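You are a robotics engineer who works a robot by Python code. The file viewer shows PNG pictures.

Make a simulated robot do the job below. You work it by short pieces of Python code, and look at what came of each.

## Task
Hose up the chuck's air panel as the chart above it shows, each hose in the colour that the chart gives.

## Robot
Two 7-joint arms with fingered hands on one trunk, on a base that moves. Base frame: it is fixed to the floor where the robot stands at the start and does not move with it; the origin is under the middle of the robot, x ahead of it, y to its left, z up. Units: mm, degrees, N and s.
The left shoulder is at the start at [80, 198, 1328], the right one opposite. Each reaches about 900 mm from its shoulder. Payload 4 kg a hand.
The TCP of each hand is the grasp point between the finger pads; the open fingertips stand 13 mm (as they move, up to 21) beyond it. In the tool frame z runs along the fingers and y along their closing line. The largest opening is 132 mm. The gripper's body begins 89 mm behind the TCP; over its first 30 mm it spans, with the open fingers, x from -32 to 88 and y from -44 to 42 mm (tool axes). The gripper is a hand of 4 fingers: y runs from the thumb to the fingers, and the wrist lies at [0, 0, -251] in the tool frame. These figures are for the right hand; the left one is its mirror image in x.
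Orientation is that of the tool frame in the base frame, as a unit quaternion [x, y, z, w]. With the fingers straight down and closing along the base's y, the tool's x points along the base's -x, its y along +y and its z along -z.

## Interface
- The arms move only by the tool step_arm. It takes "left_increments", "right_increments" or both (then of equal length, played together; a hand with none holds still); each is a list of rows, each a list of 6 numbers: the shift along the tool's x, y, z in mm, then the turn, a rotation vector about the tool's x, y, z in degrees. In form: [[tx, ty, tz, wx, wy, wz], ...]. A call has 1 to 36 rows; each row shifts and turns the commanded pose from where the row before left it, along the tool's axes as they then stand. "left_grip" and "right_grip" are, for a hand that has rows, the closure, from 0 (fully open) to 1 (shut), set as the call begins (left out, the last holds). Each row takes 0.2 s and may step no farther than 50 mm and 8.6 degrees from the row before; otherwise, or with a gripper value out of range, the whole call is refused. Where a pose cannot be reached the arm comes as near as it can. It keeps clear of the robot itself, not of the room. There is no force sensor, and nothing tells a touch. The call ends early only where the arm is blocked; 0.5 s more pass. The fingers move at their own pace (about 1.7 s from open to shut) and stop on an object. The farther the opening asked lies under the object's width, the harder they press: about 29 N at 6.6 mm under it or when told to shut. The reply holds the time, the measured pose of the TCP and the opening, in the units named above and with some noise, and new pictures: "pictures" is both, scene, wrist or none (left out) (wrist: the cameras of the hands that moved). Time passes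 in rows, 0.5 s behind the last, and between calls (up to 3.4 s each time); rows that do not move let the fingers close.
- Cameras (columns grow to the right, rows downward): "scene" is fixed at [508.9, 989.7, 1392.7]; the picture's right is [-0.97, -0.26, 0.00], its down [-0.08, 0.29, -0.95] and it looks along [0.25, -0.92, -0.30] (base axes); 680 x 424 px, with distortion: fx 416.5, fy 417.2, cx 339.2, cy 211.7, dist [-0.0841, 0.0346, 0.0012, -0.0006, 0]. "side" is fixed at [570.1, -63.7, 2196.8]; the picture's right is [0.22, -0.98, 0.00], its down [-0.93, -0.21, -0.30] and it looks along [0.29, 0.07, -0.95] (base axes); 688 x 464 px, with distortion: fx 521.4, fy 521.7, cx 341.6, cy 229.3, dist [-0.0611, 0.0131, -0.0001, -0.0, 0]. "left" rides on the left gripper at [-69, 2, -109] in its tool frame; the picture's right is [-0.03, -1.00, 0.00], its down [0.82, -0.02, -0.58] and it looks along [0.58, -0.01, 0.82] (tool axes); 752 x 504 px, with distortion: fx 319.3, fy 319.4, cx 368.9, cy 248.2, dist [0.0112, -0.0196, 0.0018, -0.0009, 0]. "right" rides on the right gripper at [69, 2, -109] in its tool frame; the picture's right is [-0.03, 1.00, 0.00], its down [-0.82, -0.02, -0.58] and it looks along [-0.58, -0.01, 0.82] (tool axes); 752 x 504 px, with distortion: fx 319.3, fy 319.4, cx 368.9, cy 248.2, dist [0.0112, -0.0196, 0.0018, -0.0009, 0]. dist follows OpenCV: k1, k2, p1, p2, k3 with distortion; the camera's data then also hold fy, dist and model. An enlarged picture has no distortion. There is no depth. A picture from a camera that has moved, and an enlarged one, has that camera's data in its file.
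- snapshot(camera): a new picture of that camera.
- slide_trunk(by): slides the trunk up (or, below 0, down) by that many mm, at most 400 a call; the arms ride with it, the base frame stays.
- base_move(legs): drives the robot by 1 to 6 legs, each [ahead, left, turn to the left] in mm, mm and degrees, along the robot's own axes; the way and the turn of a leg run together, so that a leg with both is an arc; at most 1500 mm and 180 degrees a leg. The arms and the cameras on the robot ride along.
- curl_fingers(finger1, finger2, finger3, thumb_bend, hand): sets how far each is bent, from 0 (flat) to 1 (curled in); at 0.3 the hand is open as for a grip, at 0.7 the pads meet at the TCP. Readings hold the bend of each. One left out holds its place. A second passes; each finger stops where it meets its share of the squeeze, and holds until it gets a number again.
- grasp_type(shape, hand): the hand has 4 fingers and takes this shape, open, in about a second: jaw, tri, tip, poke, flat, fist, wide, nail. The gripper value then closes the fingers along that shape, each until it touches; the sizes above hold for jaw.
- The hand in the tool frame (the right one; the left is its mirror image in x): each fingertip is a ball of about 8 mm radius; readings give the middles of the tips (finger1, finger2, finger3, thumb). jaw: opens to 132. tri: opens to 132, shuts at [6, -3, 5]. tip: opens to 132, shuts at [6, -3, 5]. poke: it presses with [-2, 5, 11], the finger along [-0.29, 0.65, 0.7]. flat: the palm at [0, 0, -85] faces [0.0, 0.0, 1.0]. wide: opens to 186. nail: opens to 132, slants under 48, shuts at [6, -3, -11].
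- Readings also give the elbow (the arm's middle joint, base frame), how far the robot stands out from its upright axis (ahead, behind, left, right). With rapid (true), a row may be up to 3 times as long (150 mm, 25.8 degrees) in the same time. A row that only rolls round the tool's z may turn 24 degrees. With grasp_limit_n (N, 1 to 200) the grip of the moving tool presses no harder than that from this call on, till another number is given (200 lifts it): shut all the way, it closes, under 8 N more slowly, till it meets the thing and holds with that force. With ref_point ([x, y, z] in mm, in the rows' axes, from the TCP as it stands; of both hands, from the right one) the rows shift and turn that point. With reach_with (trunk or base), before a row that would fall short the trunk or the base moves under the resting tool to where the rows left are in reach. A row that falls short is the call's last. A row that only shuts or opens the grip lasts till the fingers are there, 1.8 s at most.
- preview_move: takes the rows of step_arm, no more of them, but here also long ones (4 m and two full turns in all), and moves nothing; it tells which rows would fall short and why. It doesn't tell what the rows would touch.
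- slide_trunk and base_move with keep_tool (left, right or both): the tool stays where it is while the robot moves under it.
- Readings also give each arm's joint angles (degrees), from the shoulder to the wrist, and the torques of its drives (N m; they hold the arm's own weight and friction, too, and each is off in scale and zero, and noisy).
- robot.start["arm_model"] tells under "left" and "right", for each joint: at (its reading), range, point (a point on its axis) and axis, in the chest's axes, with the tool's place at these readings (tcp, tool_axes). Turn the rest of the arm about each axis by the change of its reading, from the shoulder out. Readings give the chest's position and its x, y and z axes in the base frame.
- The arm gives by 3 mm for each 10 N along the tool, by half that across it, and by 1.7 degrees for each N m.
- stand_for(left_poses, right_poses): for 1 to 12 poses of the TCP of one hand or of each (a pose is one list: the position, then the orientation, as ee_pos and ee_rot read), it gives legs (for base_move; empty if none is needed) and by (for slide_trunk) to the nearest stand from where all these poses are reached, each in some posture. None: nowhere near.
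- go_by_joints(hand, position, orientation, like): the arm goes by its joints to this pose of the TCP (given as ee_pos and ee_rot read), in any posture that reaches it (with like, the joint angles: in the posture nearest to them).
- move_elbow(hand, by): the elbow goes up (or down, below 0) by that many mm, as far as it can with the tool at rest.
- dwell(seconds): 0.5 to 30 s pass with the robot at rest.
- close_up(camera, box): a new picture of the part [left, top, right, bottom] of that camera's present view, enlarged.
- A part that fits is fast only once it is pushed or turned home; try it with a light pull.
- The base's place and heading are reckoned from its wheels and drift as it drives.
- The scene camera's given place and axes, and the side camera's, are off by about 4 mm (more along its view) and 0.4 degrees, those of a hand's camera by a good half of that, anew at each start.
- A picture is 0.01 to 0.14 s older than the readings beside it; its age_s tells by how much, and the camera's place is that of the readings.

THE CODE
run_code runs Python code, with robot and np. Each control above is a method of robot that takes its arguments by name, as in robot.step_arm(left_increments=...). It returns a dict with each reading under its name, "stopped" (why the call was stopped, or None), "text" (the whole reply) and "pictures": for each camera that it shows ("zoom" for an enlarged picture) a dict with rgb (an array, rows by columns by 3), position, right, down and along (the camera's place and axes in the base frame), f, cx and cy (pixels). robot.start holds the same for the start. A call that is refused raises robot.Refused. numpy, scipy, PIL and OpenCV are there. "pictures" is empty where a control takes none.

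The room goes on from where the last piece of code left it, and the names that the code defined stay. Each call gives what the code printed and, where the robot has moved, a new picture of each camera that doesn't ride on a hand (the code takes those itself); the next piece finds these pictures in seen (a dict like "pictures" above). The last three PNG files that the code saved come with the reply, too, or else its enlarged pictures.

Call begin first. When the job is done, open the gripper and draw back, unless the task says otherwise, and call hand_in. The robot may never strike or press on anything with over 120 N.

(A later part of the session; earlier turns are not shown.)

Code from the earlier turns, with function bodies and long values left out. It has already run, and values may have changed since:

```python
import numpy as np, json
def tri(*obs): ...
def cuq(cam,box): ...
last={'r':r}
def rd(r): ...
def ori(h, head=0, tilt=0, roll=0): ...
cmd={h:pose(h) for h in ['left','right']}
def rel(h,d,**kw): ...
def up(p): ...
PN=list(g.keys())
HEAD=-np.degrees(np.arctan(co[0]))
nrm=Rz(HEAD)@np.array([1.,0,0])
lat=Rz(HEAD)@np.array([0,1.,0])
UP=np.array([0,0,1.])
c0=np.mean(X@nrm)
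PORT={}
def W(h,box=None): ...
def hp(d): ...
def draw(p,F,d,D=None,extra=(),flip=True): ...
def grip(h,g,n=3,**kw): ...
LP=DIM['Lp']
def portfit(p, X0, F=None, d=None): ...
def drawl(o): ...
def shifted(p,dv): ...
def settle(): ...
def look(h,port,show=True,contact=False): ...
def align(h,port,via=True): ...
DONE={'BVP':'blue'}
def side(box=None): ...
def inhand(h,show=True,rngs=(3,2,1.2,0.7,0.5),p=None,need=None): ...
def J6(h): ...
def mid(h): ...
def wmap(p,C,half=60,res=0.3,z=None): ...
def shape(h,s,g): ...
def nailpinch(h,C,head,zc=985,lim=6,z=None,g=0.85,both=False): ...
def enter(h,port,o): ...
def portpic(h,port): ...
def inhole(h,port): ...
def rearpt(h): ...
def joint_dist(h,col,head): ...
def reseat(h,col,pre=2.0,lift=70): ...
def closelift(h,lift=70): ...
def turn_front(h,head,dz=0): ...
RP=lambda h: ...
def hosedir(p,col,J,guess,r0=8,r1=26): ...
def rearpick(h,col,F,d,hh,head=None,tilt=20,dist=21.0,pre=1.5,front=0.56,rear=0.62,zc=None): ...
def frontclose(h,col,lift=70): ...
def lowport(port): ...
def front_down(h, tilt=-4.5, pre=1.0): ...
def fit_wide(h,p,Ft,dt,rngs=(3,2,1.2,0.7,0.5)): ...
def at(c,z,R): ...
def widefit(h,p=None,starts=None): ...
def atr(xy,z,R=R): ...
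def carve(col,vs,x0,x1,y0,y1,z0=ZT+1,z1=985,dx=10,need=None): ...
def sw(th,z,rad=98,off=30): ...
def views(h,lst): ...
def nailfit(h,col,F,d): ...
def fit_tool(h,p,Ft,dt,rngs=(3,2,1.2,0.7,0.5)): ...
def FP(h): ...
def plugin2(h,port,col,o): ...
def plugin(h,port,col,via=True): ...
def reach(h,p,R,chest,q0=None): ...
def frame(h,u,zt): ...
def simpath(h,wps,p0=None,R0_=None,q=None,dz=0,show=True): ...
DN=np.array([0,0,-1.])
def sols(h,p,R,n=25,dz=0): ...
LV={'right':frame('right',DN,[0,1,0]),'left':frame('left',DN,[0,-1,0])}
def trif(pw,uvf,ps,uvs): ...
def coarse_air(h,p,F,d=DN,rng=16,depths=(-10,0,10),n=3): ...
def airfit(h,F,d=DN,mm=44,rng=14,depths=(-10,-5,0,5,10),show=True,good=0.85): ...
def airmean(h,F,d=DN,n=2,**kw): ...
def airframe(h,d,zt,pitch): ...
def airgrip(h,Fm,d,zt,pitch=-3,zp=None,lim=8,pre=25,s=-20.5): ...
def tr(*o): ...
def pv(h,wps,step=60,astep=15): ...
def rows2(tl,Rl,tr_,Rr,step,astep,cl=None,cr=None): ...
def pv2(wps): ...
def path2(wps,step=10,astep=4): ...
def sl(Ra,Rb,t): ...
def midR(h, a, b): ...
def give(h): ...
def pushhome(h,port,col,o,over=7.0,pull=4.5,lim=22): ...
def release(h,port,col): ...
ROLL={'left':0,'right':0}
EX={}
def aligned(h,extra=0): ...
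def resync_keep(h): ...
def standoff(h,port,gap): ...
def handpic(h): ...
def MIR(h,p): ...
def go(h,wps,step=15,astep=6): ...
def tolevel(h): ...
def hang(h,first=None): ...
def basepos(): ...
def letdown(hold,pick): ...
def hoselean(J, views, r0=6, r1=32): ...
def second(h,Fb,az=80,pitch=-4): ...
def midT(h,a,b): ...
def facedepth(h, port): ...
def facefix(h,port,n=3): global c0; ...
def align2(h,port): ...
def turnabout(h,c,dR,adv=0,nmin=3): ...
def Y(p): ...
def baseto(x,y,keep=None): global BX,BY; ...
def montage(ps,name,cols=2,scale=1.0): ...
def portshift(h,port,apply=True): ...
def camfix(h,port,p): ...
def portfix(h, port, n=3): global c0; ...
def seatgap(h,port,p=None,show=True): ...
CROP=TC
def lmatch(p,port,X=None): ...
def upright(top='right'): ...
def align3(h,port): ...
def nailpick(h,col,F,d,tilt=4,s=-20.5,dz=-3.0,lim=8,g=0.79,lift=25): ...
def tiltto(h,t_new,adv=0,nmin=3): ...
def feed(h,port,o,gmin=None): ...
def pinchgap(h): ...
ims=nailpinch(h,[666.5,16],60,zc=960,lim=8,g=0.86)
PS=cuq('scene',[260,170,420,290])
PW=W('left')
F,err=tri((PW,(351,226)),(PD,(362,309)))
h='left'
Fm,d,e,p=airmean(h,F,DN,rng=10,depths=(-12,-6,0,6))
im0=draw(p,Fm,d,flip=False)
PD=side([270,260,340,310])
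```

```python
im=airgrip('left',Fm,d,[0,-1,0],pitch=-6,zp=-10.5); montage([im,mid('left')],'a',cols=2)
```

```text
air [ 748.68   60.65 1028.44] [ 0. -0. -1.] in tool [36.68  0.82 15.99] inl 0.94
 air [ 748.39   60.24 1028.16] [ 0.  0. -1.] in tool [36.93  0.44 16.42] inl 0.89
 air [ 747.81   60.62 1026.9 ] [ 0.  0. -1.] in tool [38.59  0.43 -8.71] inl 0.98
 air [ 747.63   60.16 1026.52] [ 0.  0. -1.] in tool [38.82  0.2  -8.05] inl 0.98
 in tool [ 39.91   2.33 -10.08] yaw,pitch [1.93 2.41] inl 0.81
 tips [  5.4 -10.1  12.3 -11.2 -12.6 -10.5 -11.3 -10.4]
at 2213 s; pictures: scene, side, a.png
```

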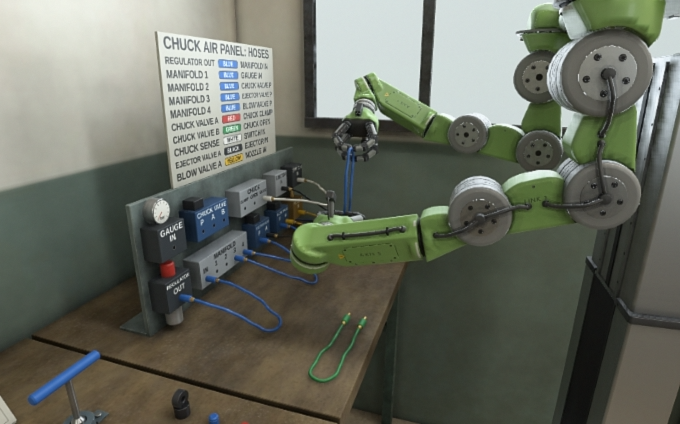

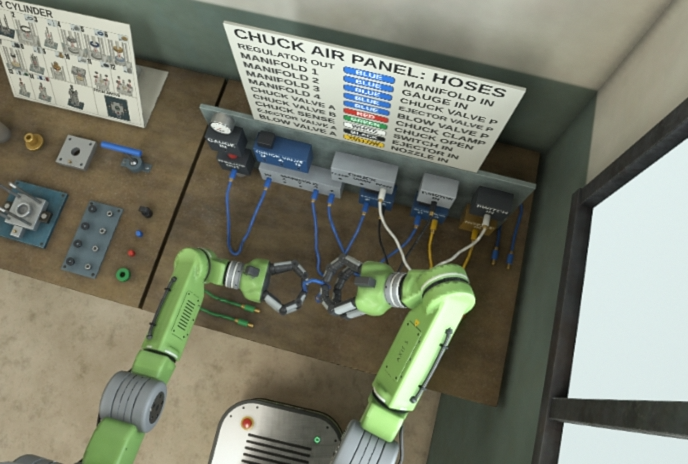

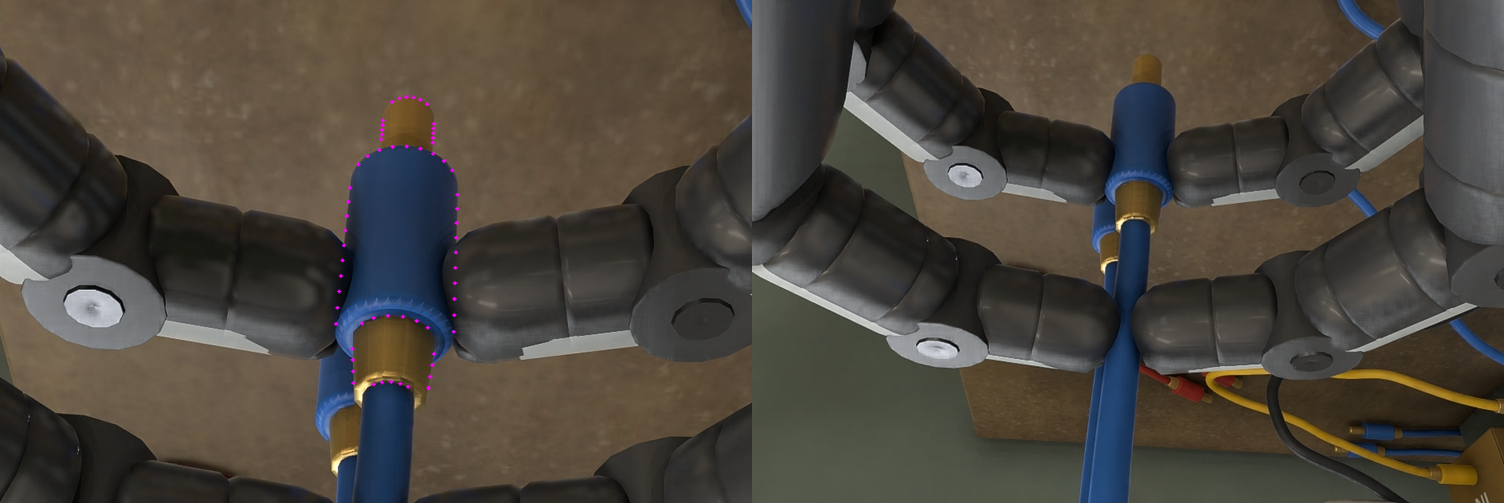

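```python
letdown('right','left')
go('left',[(MIR('left',[900,35,1240]),midR('left',30,0))],step=8,astep=4); rd(robot.dwell(seconds=15)); inhand('left')
PS=cuq('scene',[260,130,460,330]); PD=side([190,200,390,350])
montage([PS['rgb'],PD['rgb']],'a',cols=2)
```

```text
in tool [ 39.62   2.29 -10.07] yaw,pitch [1.36 2.07] inl 0.81
 in tool [ 39.04   2.33 -10.57] yaw,pitch [1.36 1.82] inl 0.83
at 2256 s; pictures: scene, side, a.png
```

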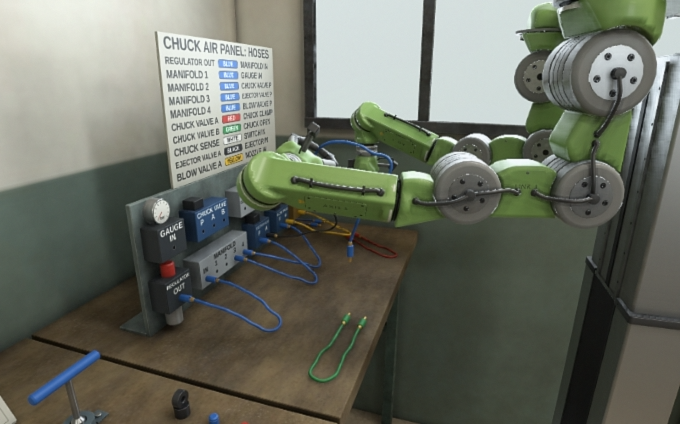

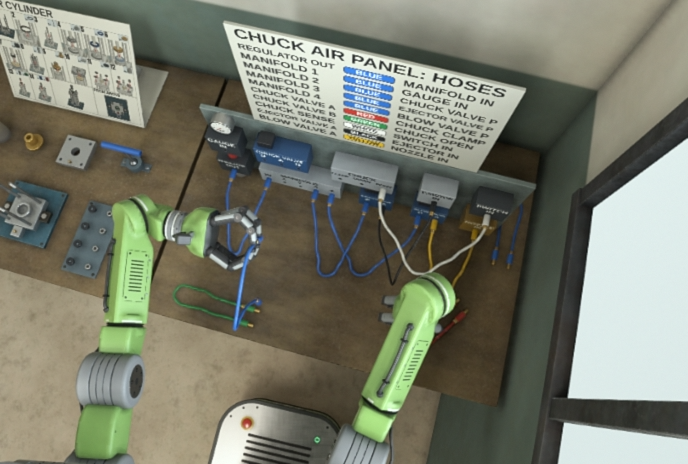

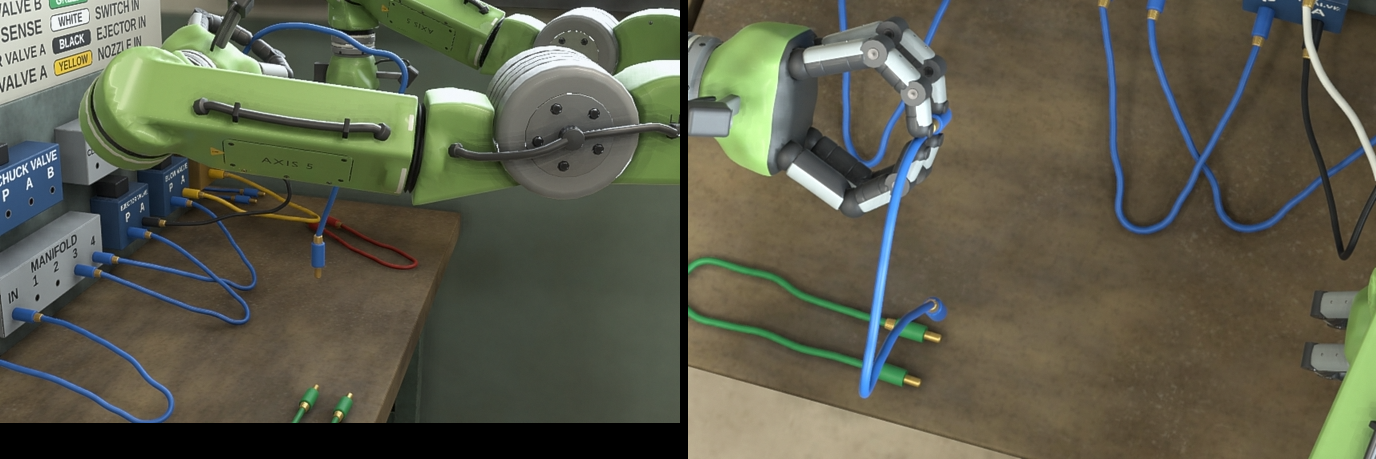

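```python
Fb,err=tri((PS,(318,266)),(PD,(251,312))); print(Fb,err)
Fb=Fb+[0,-3,-6]
sh=Y([838,15,Fb[2]+5])-Fb; print(sh)
go('left',[(cmd['left'][0]+sh,None)],step=3); Fb=Fb+sh; rd(robot.dwell(seconds=10))
Fm,d,zt,p=second('right',Fb); montage([draw(p,Fm,d,flip=False),W('right')['rgb']],'a')
```

```text
[ 707.46  160.02 1024.3 ] [0.3 0.3]
[ 21.54 -32.02   5.  ]
 air [ 729.02  125.89 1024.14] [-0. -0. -1.] in tool [34.78 -0.76 53.98] inl 0.97
 air [ 729.    125.9  1024.12] [-0. -0. -1.] in tool [34.8  -0.78 53.98] inl 0.98
at 2284 s; pictures: scene, side, a.png
```

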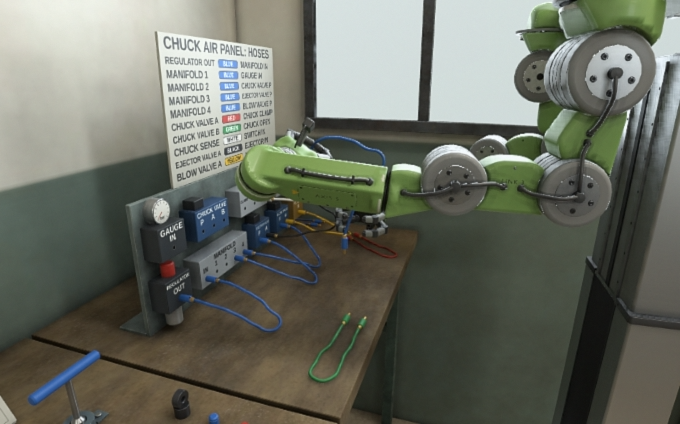

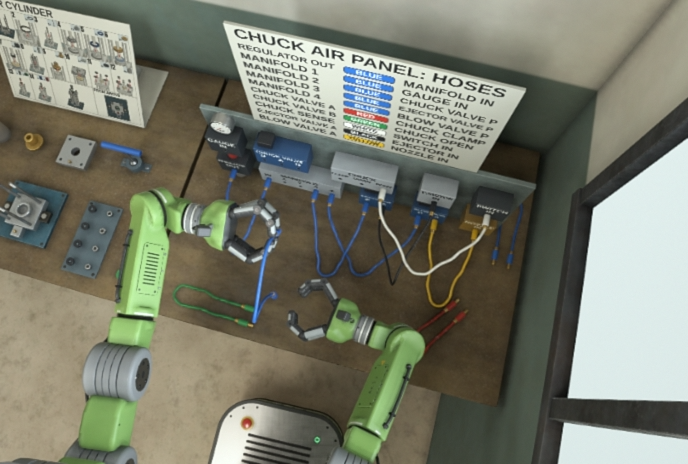

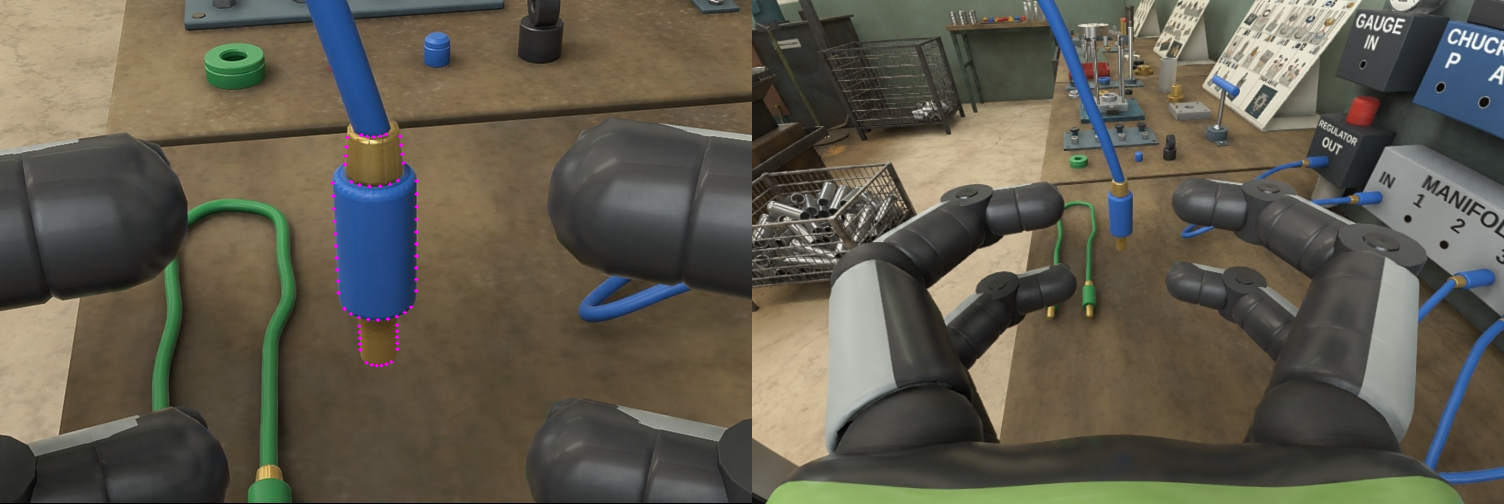

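```python
im=airgrip('right',Fm,d,zt,pitch=-5,zp=-10.7,pre=0); montage([im,mid('right')],'a',cols=2)
```

```text
air [ 729.14  125.37 1023.53] [-0. -0. -1.] in tool [38.43 -0.66 -7.7 ] inl 0.97
 air [ 729.23  125.33 1023.64] [-0. -0. -1.] in tool [38.61 -0.78 -7.62] inl 0.98
 in tool [39.01  0.1  -9.43] yaw,pitch [ 1.35 -5.26] inl 0.8
 tips [  7.1 -10.4  12.4 -11.  -12.4 -11.9 -11.  -10.6]
at 2292 s; pictures: scene, side, a.png
```

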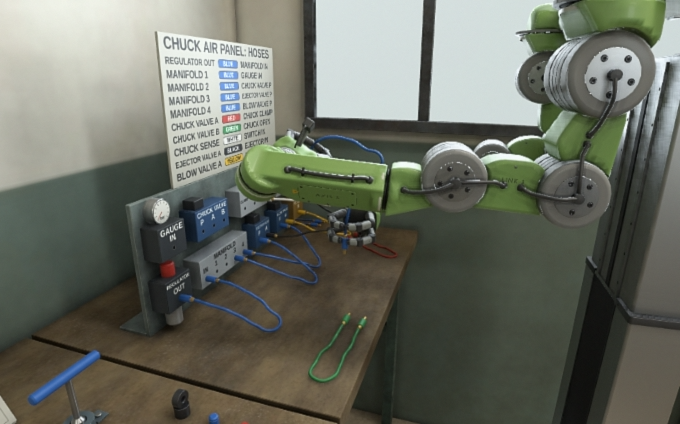

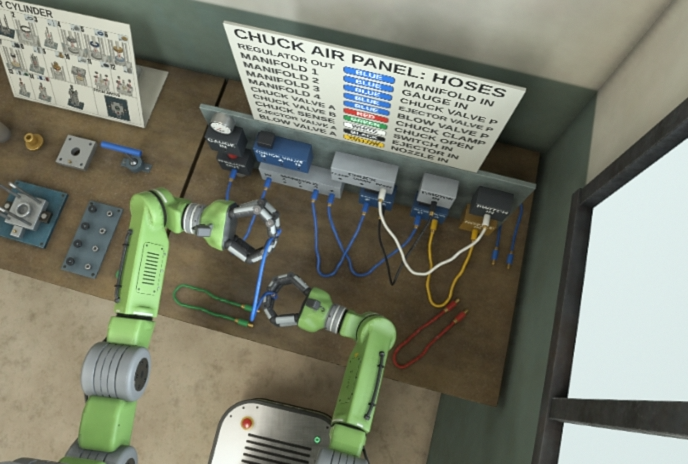

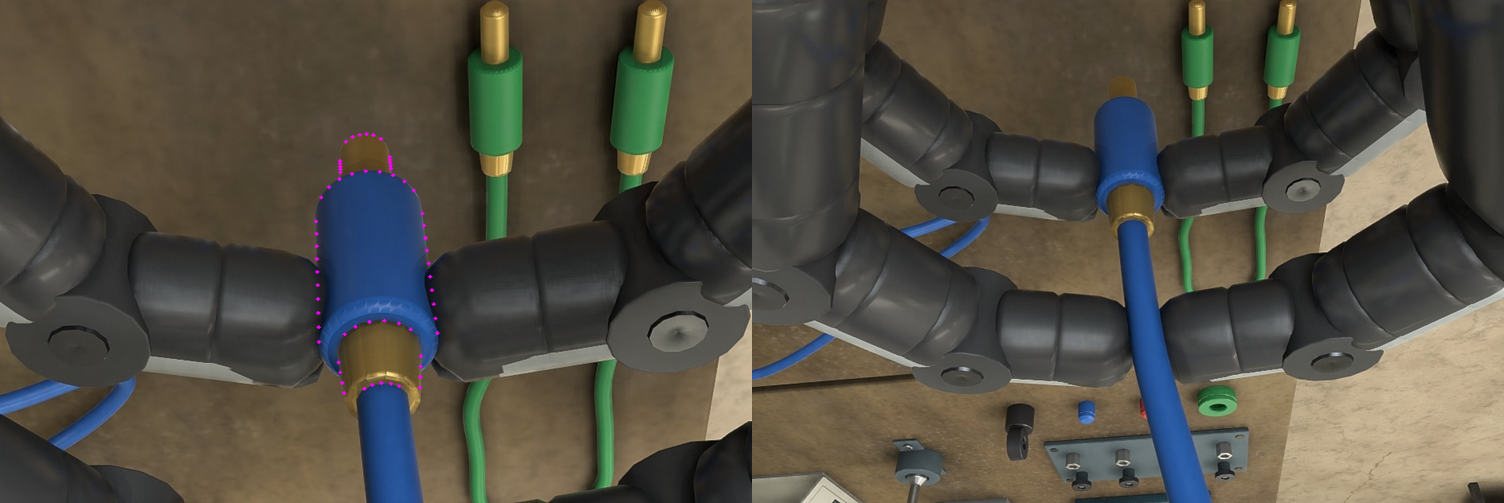

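```python
def upright(top='right'):
    lo='left' if top=='right' else 'right'
    A=[([855,55,1075],midR(lo,20,5),[880,60,1180],midR(top,45,10)),([865,78,1065],midR(lo,70,25),[870,88,1120],midR(top,85,30)),
       ([875,88,1065],midR(lo,98,55),[875,98,1090],midR(top,102,58)),([890,100,1070],ori(lo,HEAD,8),[885,98,1085],ori(top,HEAD,10))]
    wps=[((MIR(lo,a),Ra,MIR(top,b),Rb) if top=='right' else (MIR(top,b),Rb,MIR(lo,a),Ra)) for a,Ra,b,Rb in A]
    if not pv2(wps): raise RuntimeError('preview')
    for w in wps: path2([w]); inhand('left'); inhand('right')
    return [mid('left'),mid('right')]
montage(upright('left'),'a')
```

```text
in tool [39.42  2.38 -9.79] yaw,pitch [1.67 1.3 ] inl 0.77
 in tool [39.46  0.03 -8.82] yaw,pitch [ 1.25 -6.06] inl 0.84
 in tool [39.92  2.44 -9.25] yaw,pitch [2.01 1.51] inl 0.78
 in tool [39.18  0.14 -8.88] yaw,pitch [ 1.72 -7.53] inl 0.77
 in tool [40.55  2.5  -8.38] yaw,pitch [2.35 1.46] inl 0.78
 in tool [39.26  0.14 -8.59] yaw,pitch [ 2.07 -7.6 ] inl 0.77
 in tool [40.26  2.58 -8.15] yaw,pitch [2.76 1.13] inl 0.8
 in tool [38.89  0.3  -9.  ] yaw,pitch [ 2.53 -7.17] inl 0.8
at 2302 s; pictures: scene, side, a.png
```

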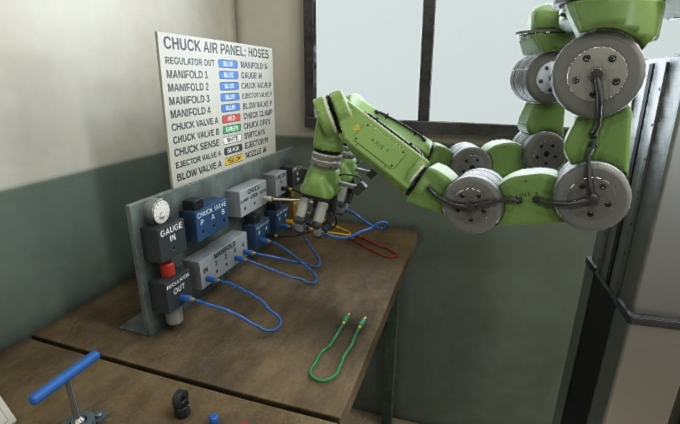

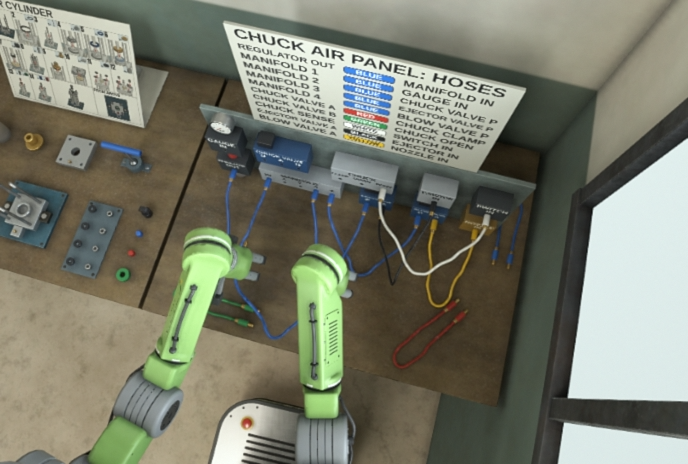

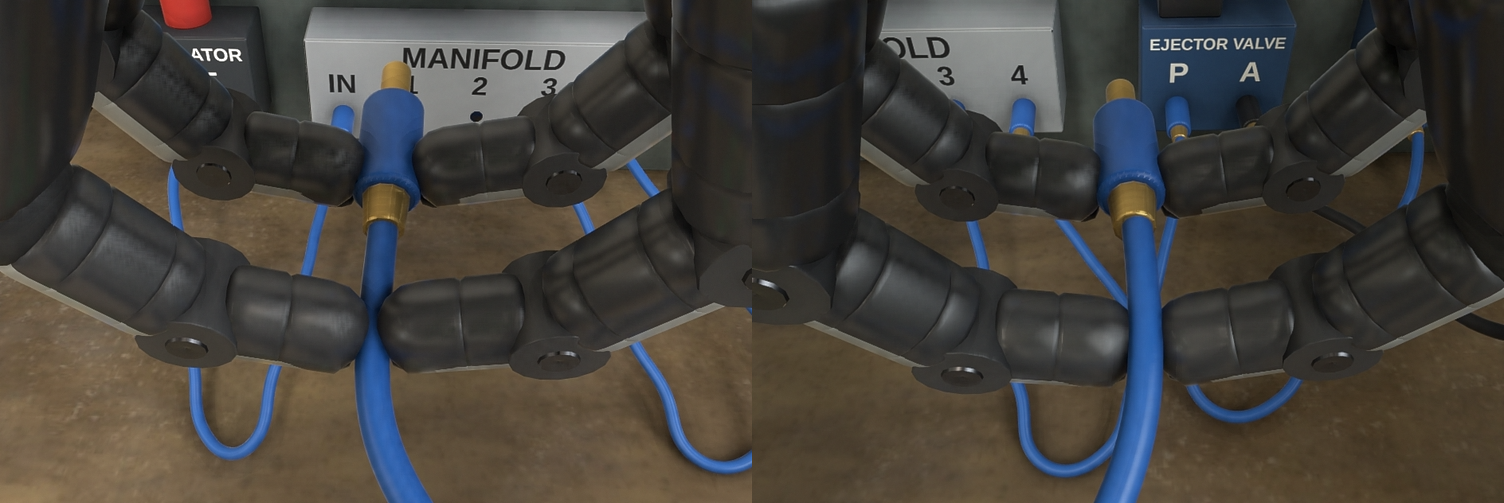

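```python
baseto(240,250); baseto(348,250)
ROLL['right']=23; h='right'; inhand(h); R,x=aligned(h); print(x)
wps=[([900,385,1055],ori('left',HEAD,4),[915,188,1005],R)]
if pv2(wps): path2(wps)
else: raise RuntimeError('pv')
t,R=standoff(h,'M1',50); go(h,[(t+[0,0,15],R)]); settle(); portshift(h,'M1',False); portfix(h,'M1',1)
montage([up(W(h))],'a',cols=1)
```

```text
base [238.9 244.5   0.2] None
base [344.7 250.2  -0.5] None
 in tool [39.06  0.28 -8.81] yaw,pitch [ 2.5  -7.04] inl 0.81
[-5.5   5.98]
 port shift lat -4.5 up -1.5 match 0.92
 port off (depth,lat) [-3.02 -4.89] m 0.97
at 2315 s; pictures: scene, side, a.png
```

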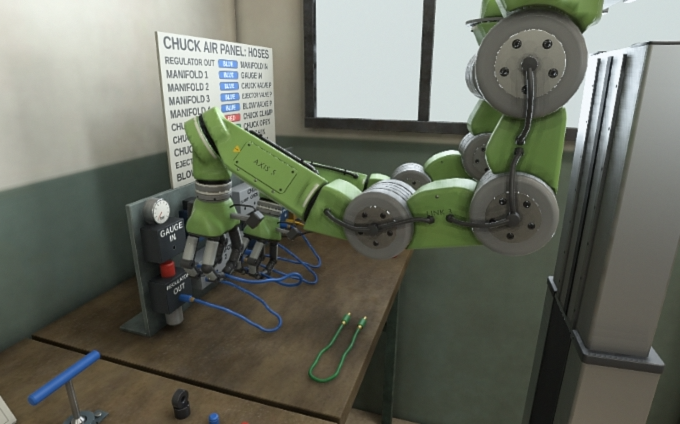

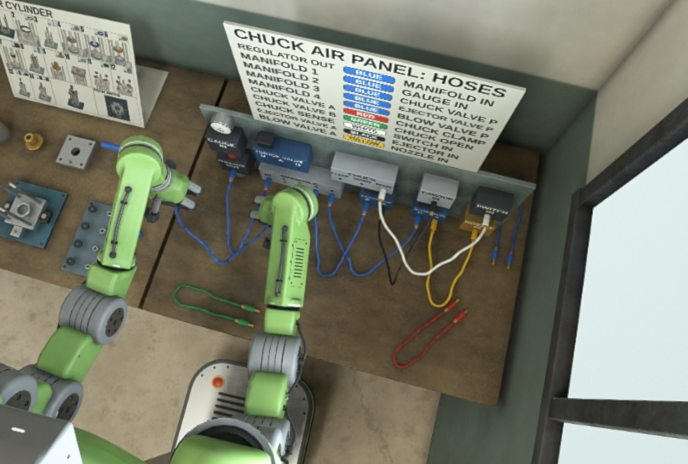

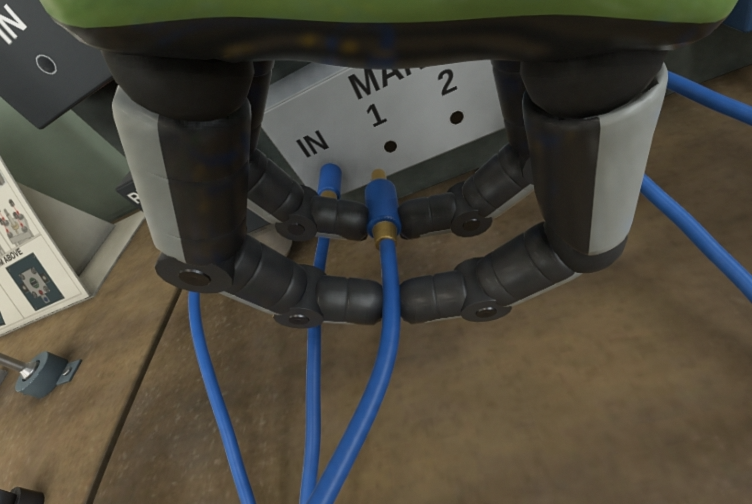

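```python
EX['M1']=6.0
o=align3(h,'M1'); print(aligned(h)[1]); montage([drawl(o),up(W(h))],'a',cols=2)
```

```text
in tool [38.66  0.32 -9.15] yaw,pitch [ 2.51 -7.28] inl 0.83
 in tool [38.54  0.33 -9.3 ] yaw,pitch [ 2.54 -7.14] inl 0.8
 port off (depth,lat) [-1.3  -0.48] m 0.98
 port off (depth,lat) [0. 0.] m 0.98
 look gap 11.9 lat -0.98 up 1.70 | yaw -0.2 pitch 0.3 | rim 48 sc 0.88 inl 0.81 [38.91  0.33 -8.98]
 look gap 7.7 lat 0.37 up -0.02 | yaw -0.1 pitch 0.6 | rim 33 sc 0.84 inl 0.83 [38.93  0.34 -9.05]
 look gap 5.5 lat 0.23 up -1.40 | yaw -0.2 pitch 0.4 | rim 24 sc 0.80 inl 0.83 [38.8   0.34 -9.16]
 look gap 4.6 lat 0.23 up -0.16 | yaw -0.2 pitch 0.5 | rim 27 sc 0.81 inl 0.83 [38.74  0.34 -9.22]
[-5.53  5.78]
at 2322 s; pictures: scene, side, a.png
```

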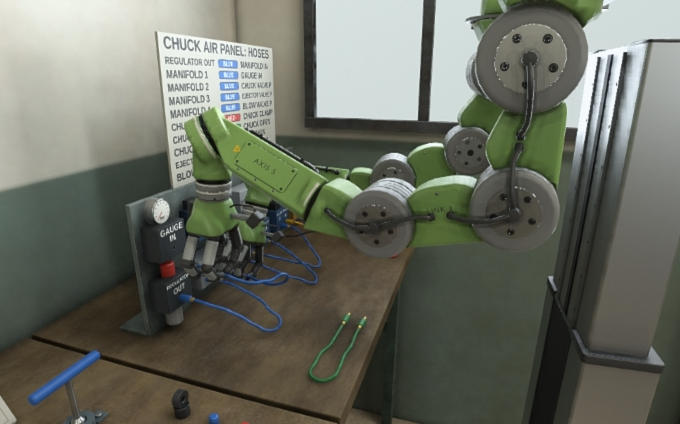

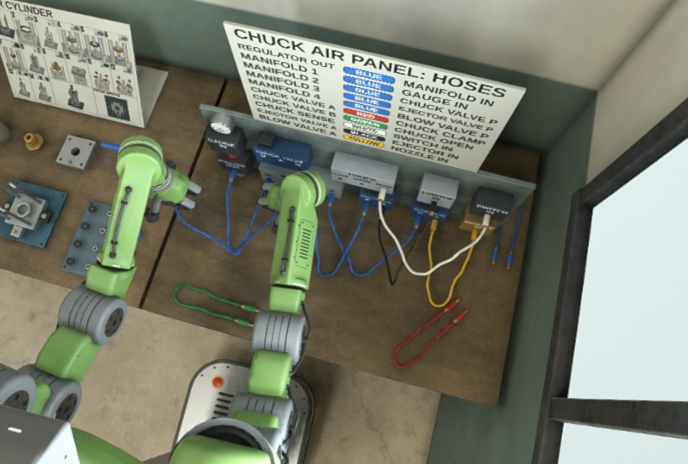

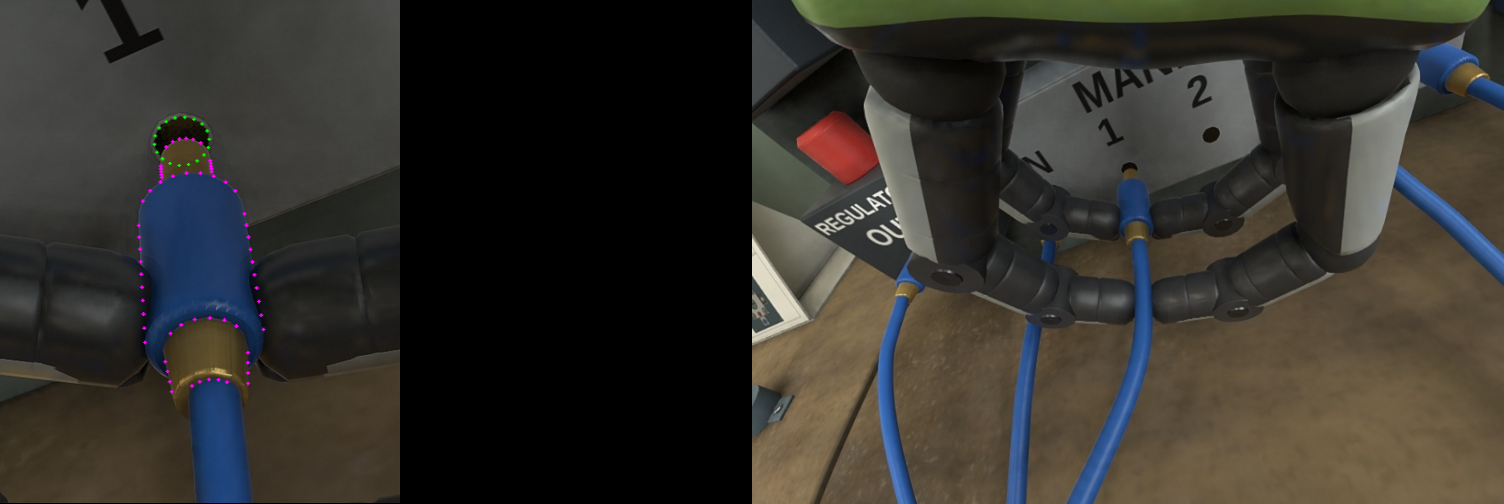

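```python
im=pushhome(h,'M1','blue',o,lim=16); print(DONE.get('M1')); montage([im,mid('left')],'a',cols=2)
```

```text
chk gap 9.8 (7.1) lat -0.9 up -2.3 | pitch 1.9 give 2.6 J6 1.41 inl 0.61
 push gaps [ 7.55  7.89 16.78  8.32] give [ 1.69  6.48  8.77 -0.19] J6 [1.44, 2.78, 3.73, 0.15]
Traceback (most recent call last):
  File "code253", line 1, in <module>
    im=pushhome(h,'M1','blue',o,lim=16); print(DONE.get('M1')); montage([im,mid('left')],'a',cols=2)
  File "code179", line 15, in pushhome
    if o['gap']>1.3: montage(ims+[im],'a',cols=4,scale=0.7); raise RuntimeError('not home, still held')
                                                             ^^^^^^^^^^^^^^^^^^^^^^^^^^^^^^^^^^^^^^^^^^
RuntimeError: not home, still held
at 2330 s; pictures: scene, side, a.png
```

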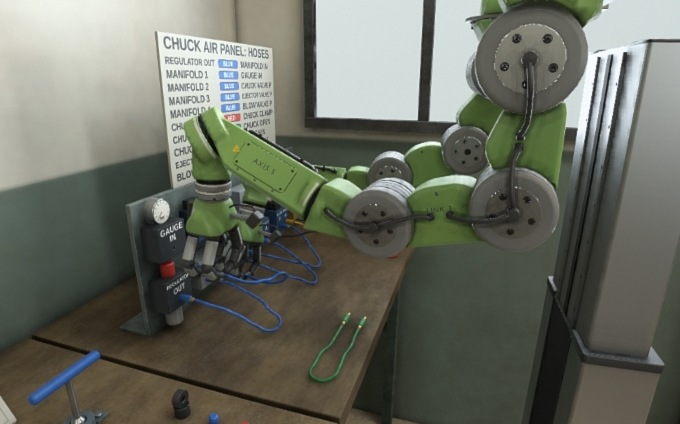

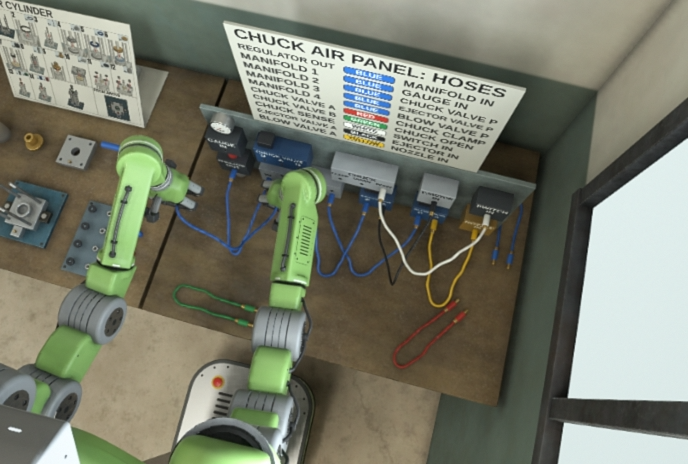

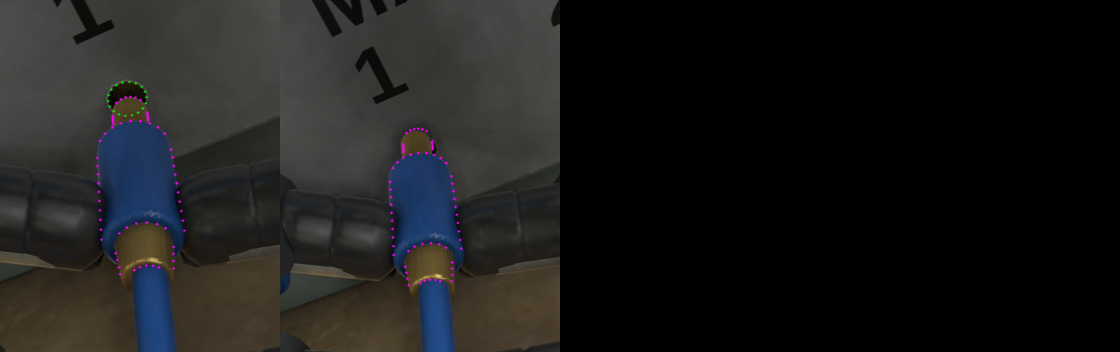

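```python
grip(h,1.0,2,grasp_limit_n=9)
p,F,d,inl=inhand(h); print('tip before face by',c0-(F+LP*d)@nrm,'tip z',(F+LP*d)[2],'give',give(h))
rel(h,-9*nrm,step=3); settle(); o=look(h,'M1'); print(o['X']-PORT['M1'])
def facedepth(h,port):
    K=np.arange(-8,8.1,1.0); X=PORT[port]; p,m=camfix(h,port,portpic(h,port)); v=X+22*UP-p['position']; v=v/(v@nrm)
    sc=np.array([lmatch(shifted(p,-k*v),port)[1] for k in K]); j=int(np.clip(sc.argmax(),3,len(K)-4)); co=np.polyfit(K[j-3:j+4],sc[j-3:j+4],2); return -co[1]/2/co[0],sc.max()
CROP['M1']=0; print(facedepth(h,'M1'))
def holedepth(h,a,b):
    p=W(h,[369-160,248-40,369+160,248+175]); A=portfit(p,PORT[a],*((o['F'],o['d']))); B=portfit(p,PORT[b]); D=np.linalg.norm(A[0]-B[0]); D0=np.linalg.norm(PORT[a]-PORT[b]); z=c0-p['position']@nrm
    print(A,B,D,D0,'depth off',z*(D0/D-1)); return p
p=holedepth(h,'M1','M2'); montage([drawl(o),up(p)],'a')
```

```text
in tool [38.42  0.39 -9.44] yaw,pitch [ 3.17 -5.01] inl 0.73
tip before face by -0.48057752729027925 tip z 958.5933099071258 give 0.09083880072427623
 look gap 7.7 lat -0.49 up -1.49 | yaw -0.2 pitch 2.4 | rim 30 sc 0.82 inl 0.83 [38.69  0.42 -9.13]
[-0.03 -0.58  0.66]
(np.float64(2.6648119103066374), np.float32(0.95769644))
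(array([1025.43,  176.08,  956.08]), 28, 0.82, 3.93) (array([1023.43,  134.94,  955.93]), 48, 0.89, 3.88) 41.18514044366635 42.07697782056809 depth off 3.0539256008680384
at 2332 s; pictures: scene, side, a.png
```

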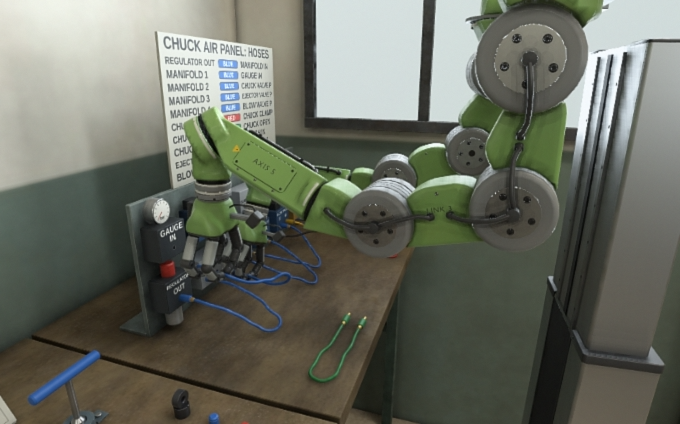

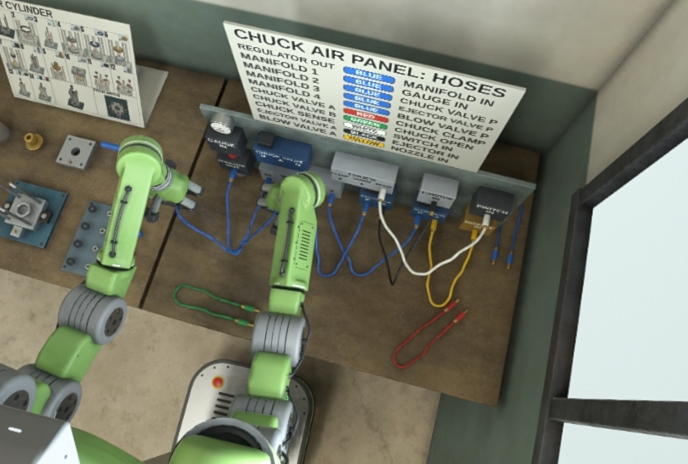

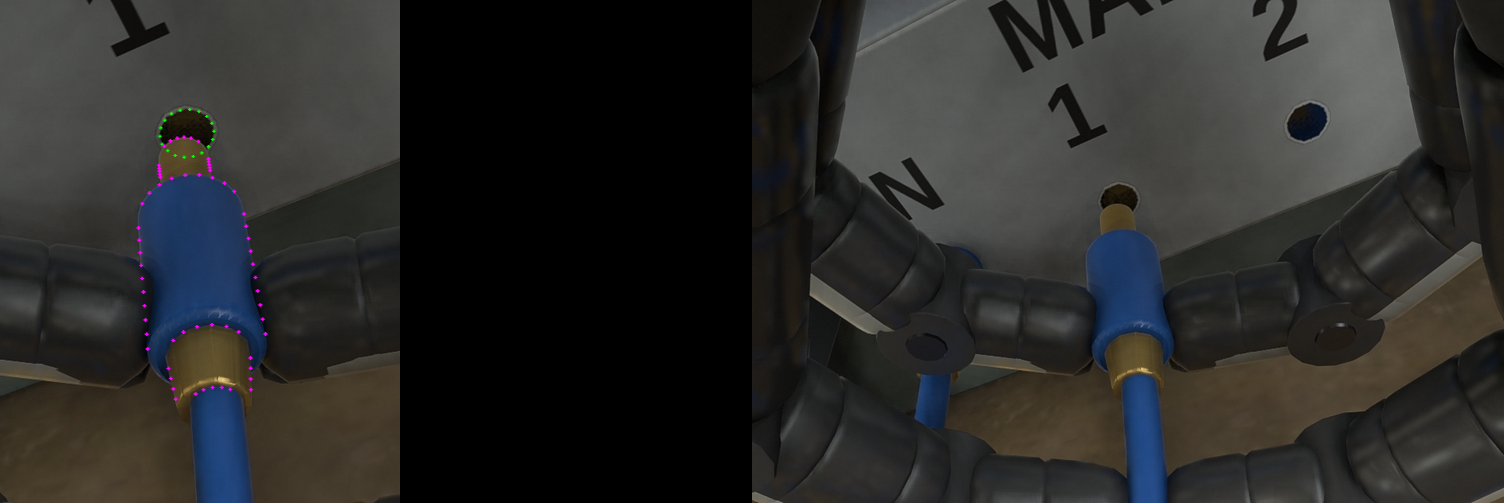

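```python
PZ={k:PORT[k][2] for k in PN}
def fixport(h,port,n=3,depth=None):
    # depth from the label's scale; then the port is put where this camera sees it
    global c0
    if depth is None:
        ks=[]
        for i in range(n):
            k,m=facedepth(h,port)
            if m>0.88: ks.append(np.clip(k,-7,7))
            if i<n-1: rel(h,[0,0,0.01],nmin=1); settle()
        print(' depth',np.array(ks),'m %.2f'%m); depth=float(np.mean(ks)) if ks else 0.
    c0+=depth
    for q in PN: PORT[q]=PORT[q]+depth*nrm
    p=portpic(h,port); q,m=camfix(h,port,p); s=p['position']-q['position']
    if m>0.8:
        for q in PN: PORT[q]=PORT[q]+s
    print(' shift lat %.1f, z offset %.1f m %.2f'%(s@lat,PORT[port][2]-PZ[port],m))
fixport(h,'M1',depth=2.7); fixport(h,'M1'); inhand(h); EX['M1']=5.5
o=align(h,'M1',via=False); print(aligned(h)[1]); montage([drawl(o)],'a',cols=2)
```

```text
shift lat 0.0, z offset -1.2 m 0.97
 depth [0.49 0.61 0.59] m 0.96
 shift lat 0.0, z offset -1.5 m 0.96
 in tool [38.74  0.41 -9.08] yaw,pitch [ 3.36 -5.06] inl 0.83
 look gap 12.6 lat 0.24 up -0.24 | yaw -0.5 pitch 1.7 | rim 45 sc 0.88 inl 0.83 [38.49  0.41 -9.23]
 look gap 8.0 lat -0.65 up -0.84 | yaw -0.6 pitch 1.9 | rim 32 sc 0.83 inl 0.83 [38.66  0.42 -9.16]
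 look gap 5.5 lat 0.02 up -0.02 | yaw -0.7 pitch 1.7 | rim 29 sc 0.83 inl 0.83 [38.48  0.42 -9.33]
[-6.4   3.74]
at 2337 s; pictures: scene, side, a.png
```

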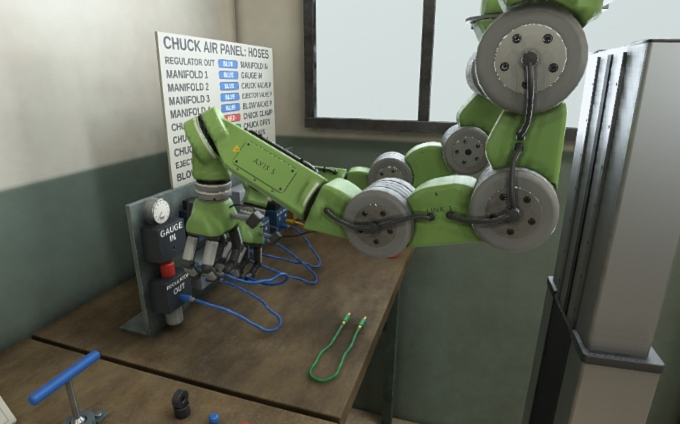

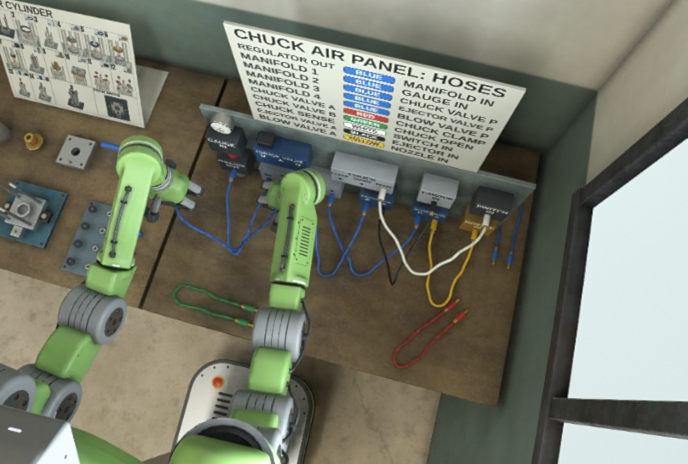

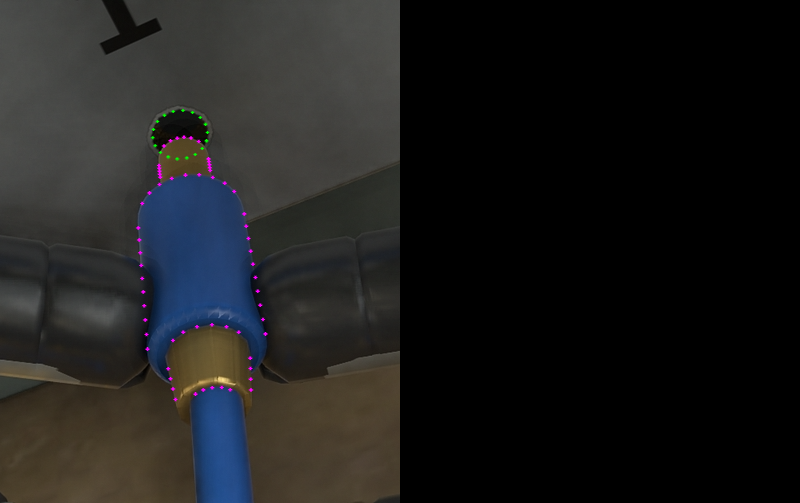

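```python
settle(); base=give(h); j0=J6(h)
ok,c,ims=enter(h,'M1',o); print(ok,give(h)-base,J6(h)-j0)
o=inhole(h,'M1'); print(o['gap'],hp(o['d']),o['inl'],o['m']); montage([draw(o['p'],o['F'],o['d']),drawl(c)],'a',cols=2)
```

```text
chk gap 8.8 (8.1) lat -0.2 up 0.1 | pitch 1.7 give 1.6 J6 0.95 inl 0.61
True 3.218788016032578 0.71
8.729315713949607 (np.float64(-2.29353968892388), np.float64(1.3552468742361548)) 0.59 0.93340087
at 2340 s; pictures: scene, side, a.png
```

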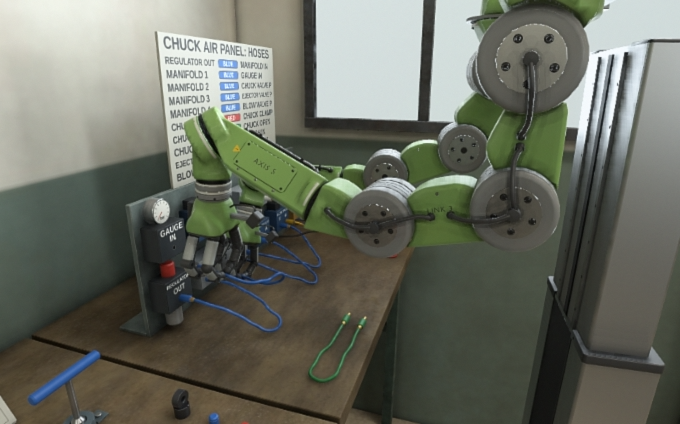

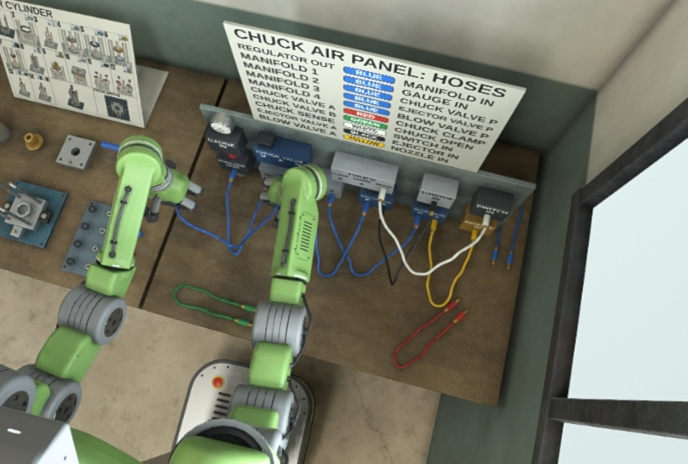

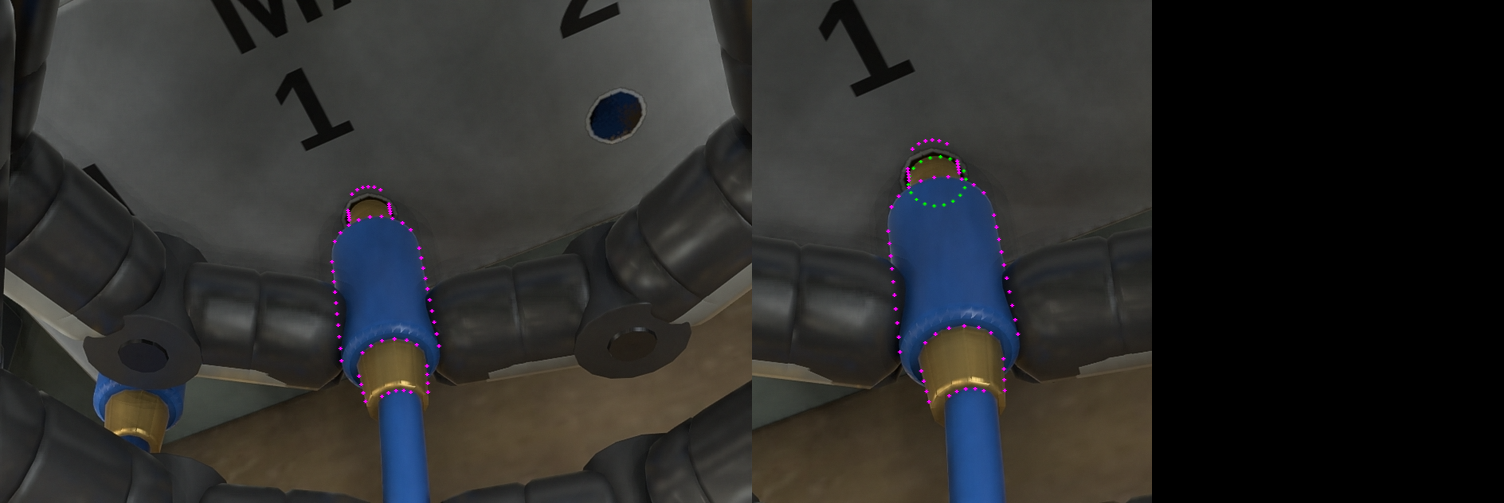

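```python
def drive(h,port,base,over=7.0,lim=16,n=8):
    grip(h,1.0,2,grasp_limit_n=lim); gs=[]; gv=[]; js=[]; ps=[]
    for k in range(n):
        o=inhole(h,port); g=give(h)-base; gs.append(o['gap']); gv.append(g); js.append(J6(h)); ps.append(hp(o['d'])[1])
        if g>over or (o['gap']<0.8 and g>over-2): break
        rel(h,np.clip(max(o['gap'],0)+over-0.5-g,1.5,3.0)*nrm,step=1.5)
    print(' gaps',np.array(gs),'give',np.array(gv),'J6',js,'pitch',np.array(ps))
    g=give(h)-base; rel(h,-g*nrm,step=2.5); settle(); o=inhole(h,port); print(' now gap %.1f'%o['gap'],np.array(hp(o['d'])),o['inl']); return o
def pullrelease(h,port,col,base,pull=4.5):
    rel(h,-(give(h)-base+pull)*nrm,step=2.5); o=inhole(h,port); g=give(h)-base; print(' pull: gap %.2f give %.1f J6 %.2f'%(o['gap'],g,J6(h)))
    rel(h,-g*nrm,nmin=2)
    if o['gap']>1.3: raise RuntimeError('came out on the pull')
    return release(h,port,col)
base+=0.7
o=drive(h,'M1',base); montage([draw(o['p'],o['F'],o['d'])],'a',cols=1)
```

```text
gaps [8.71 5.73 4.94 3.89 0.16 0.09] give [2.32 1.63 3.17 4.48 3.99 6.28] J6 [0.87, 1.09, 1.79, 2.33, 2.24, 3.05] pitch [ 0.55 -0.09  1.23  2.5   1.9   1.43]
 now gap 0.2 [-3.53  0.99] 0.58
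at 2346 s; pictures: scene, side, a.png
```

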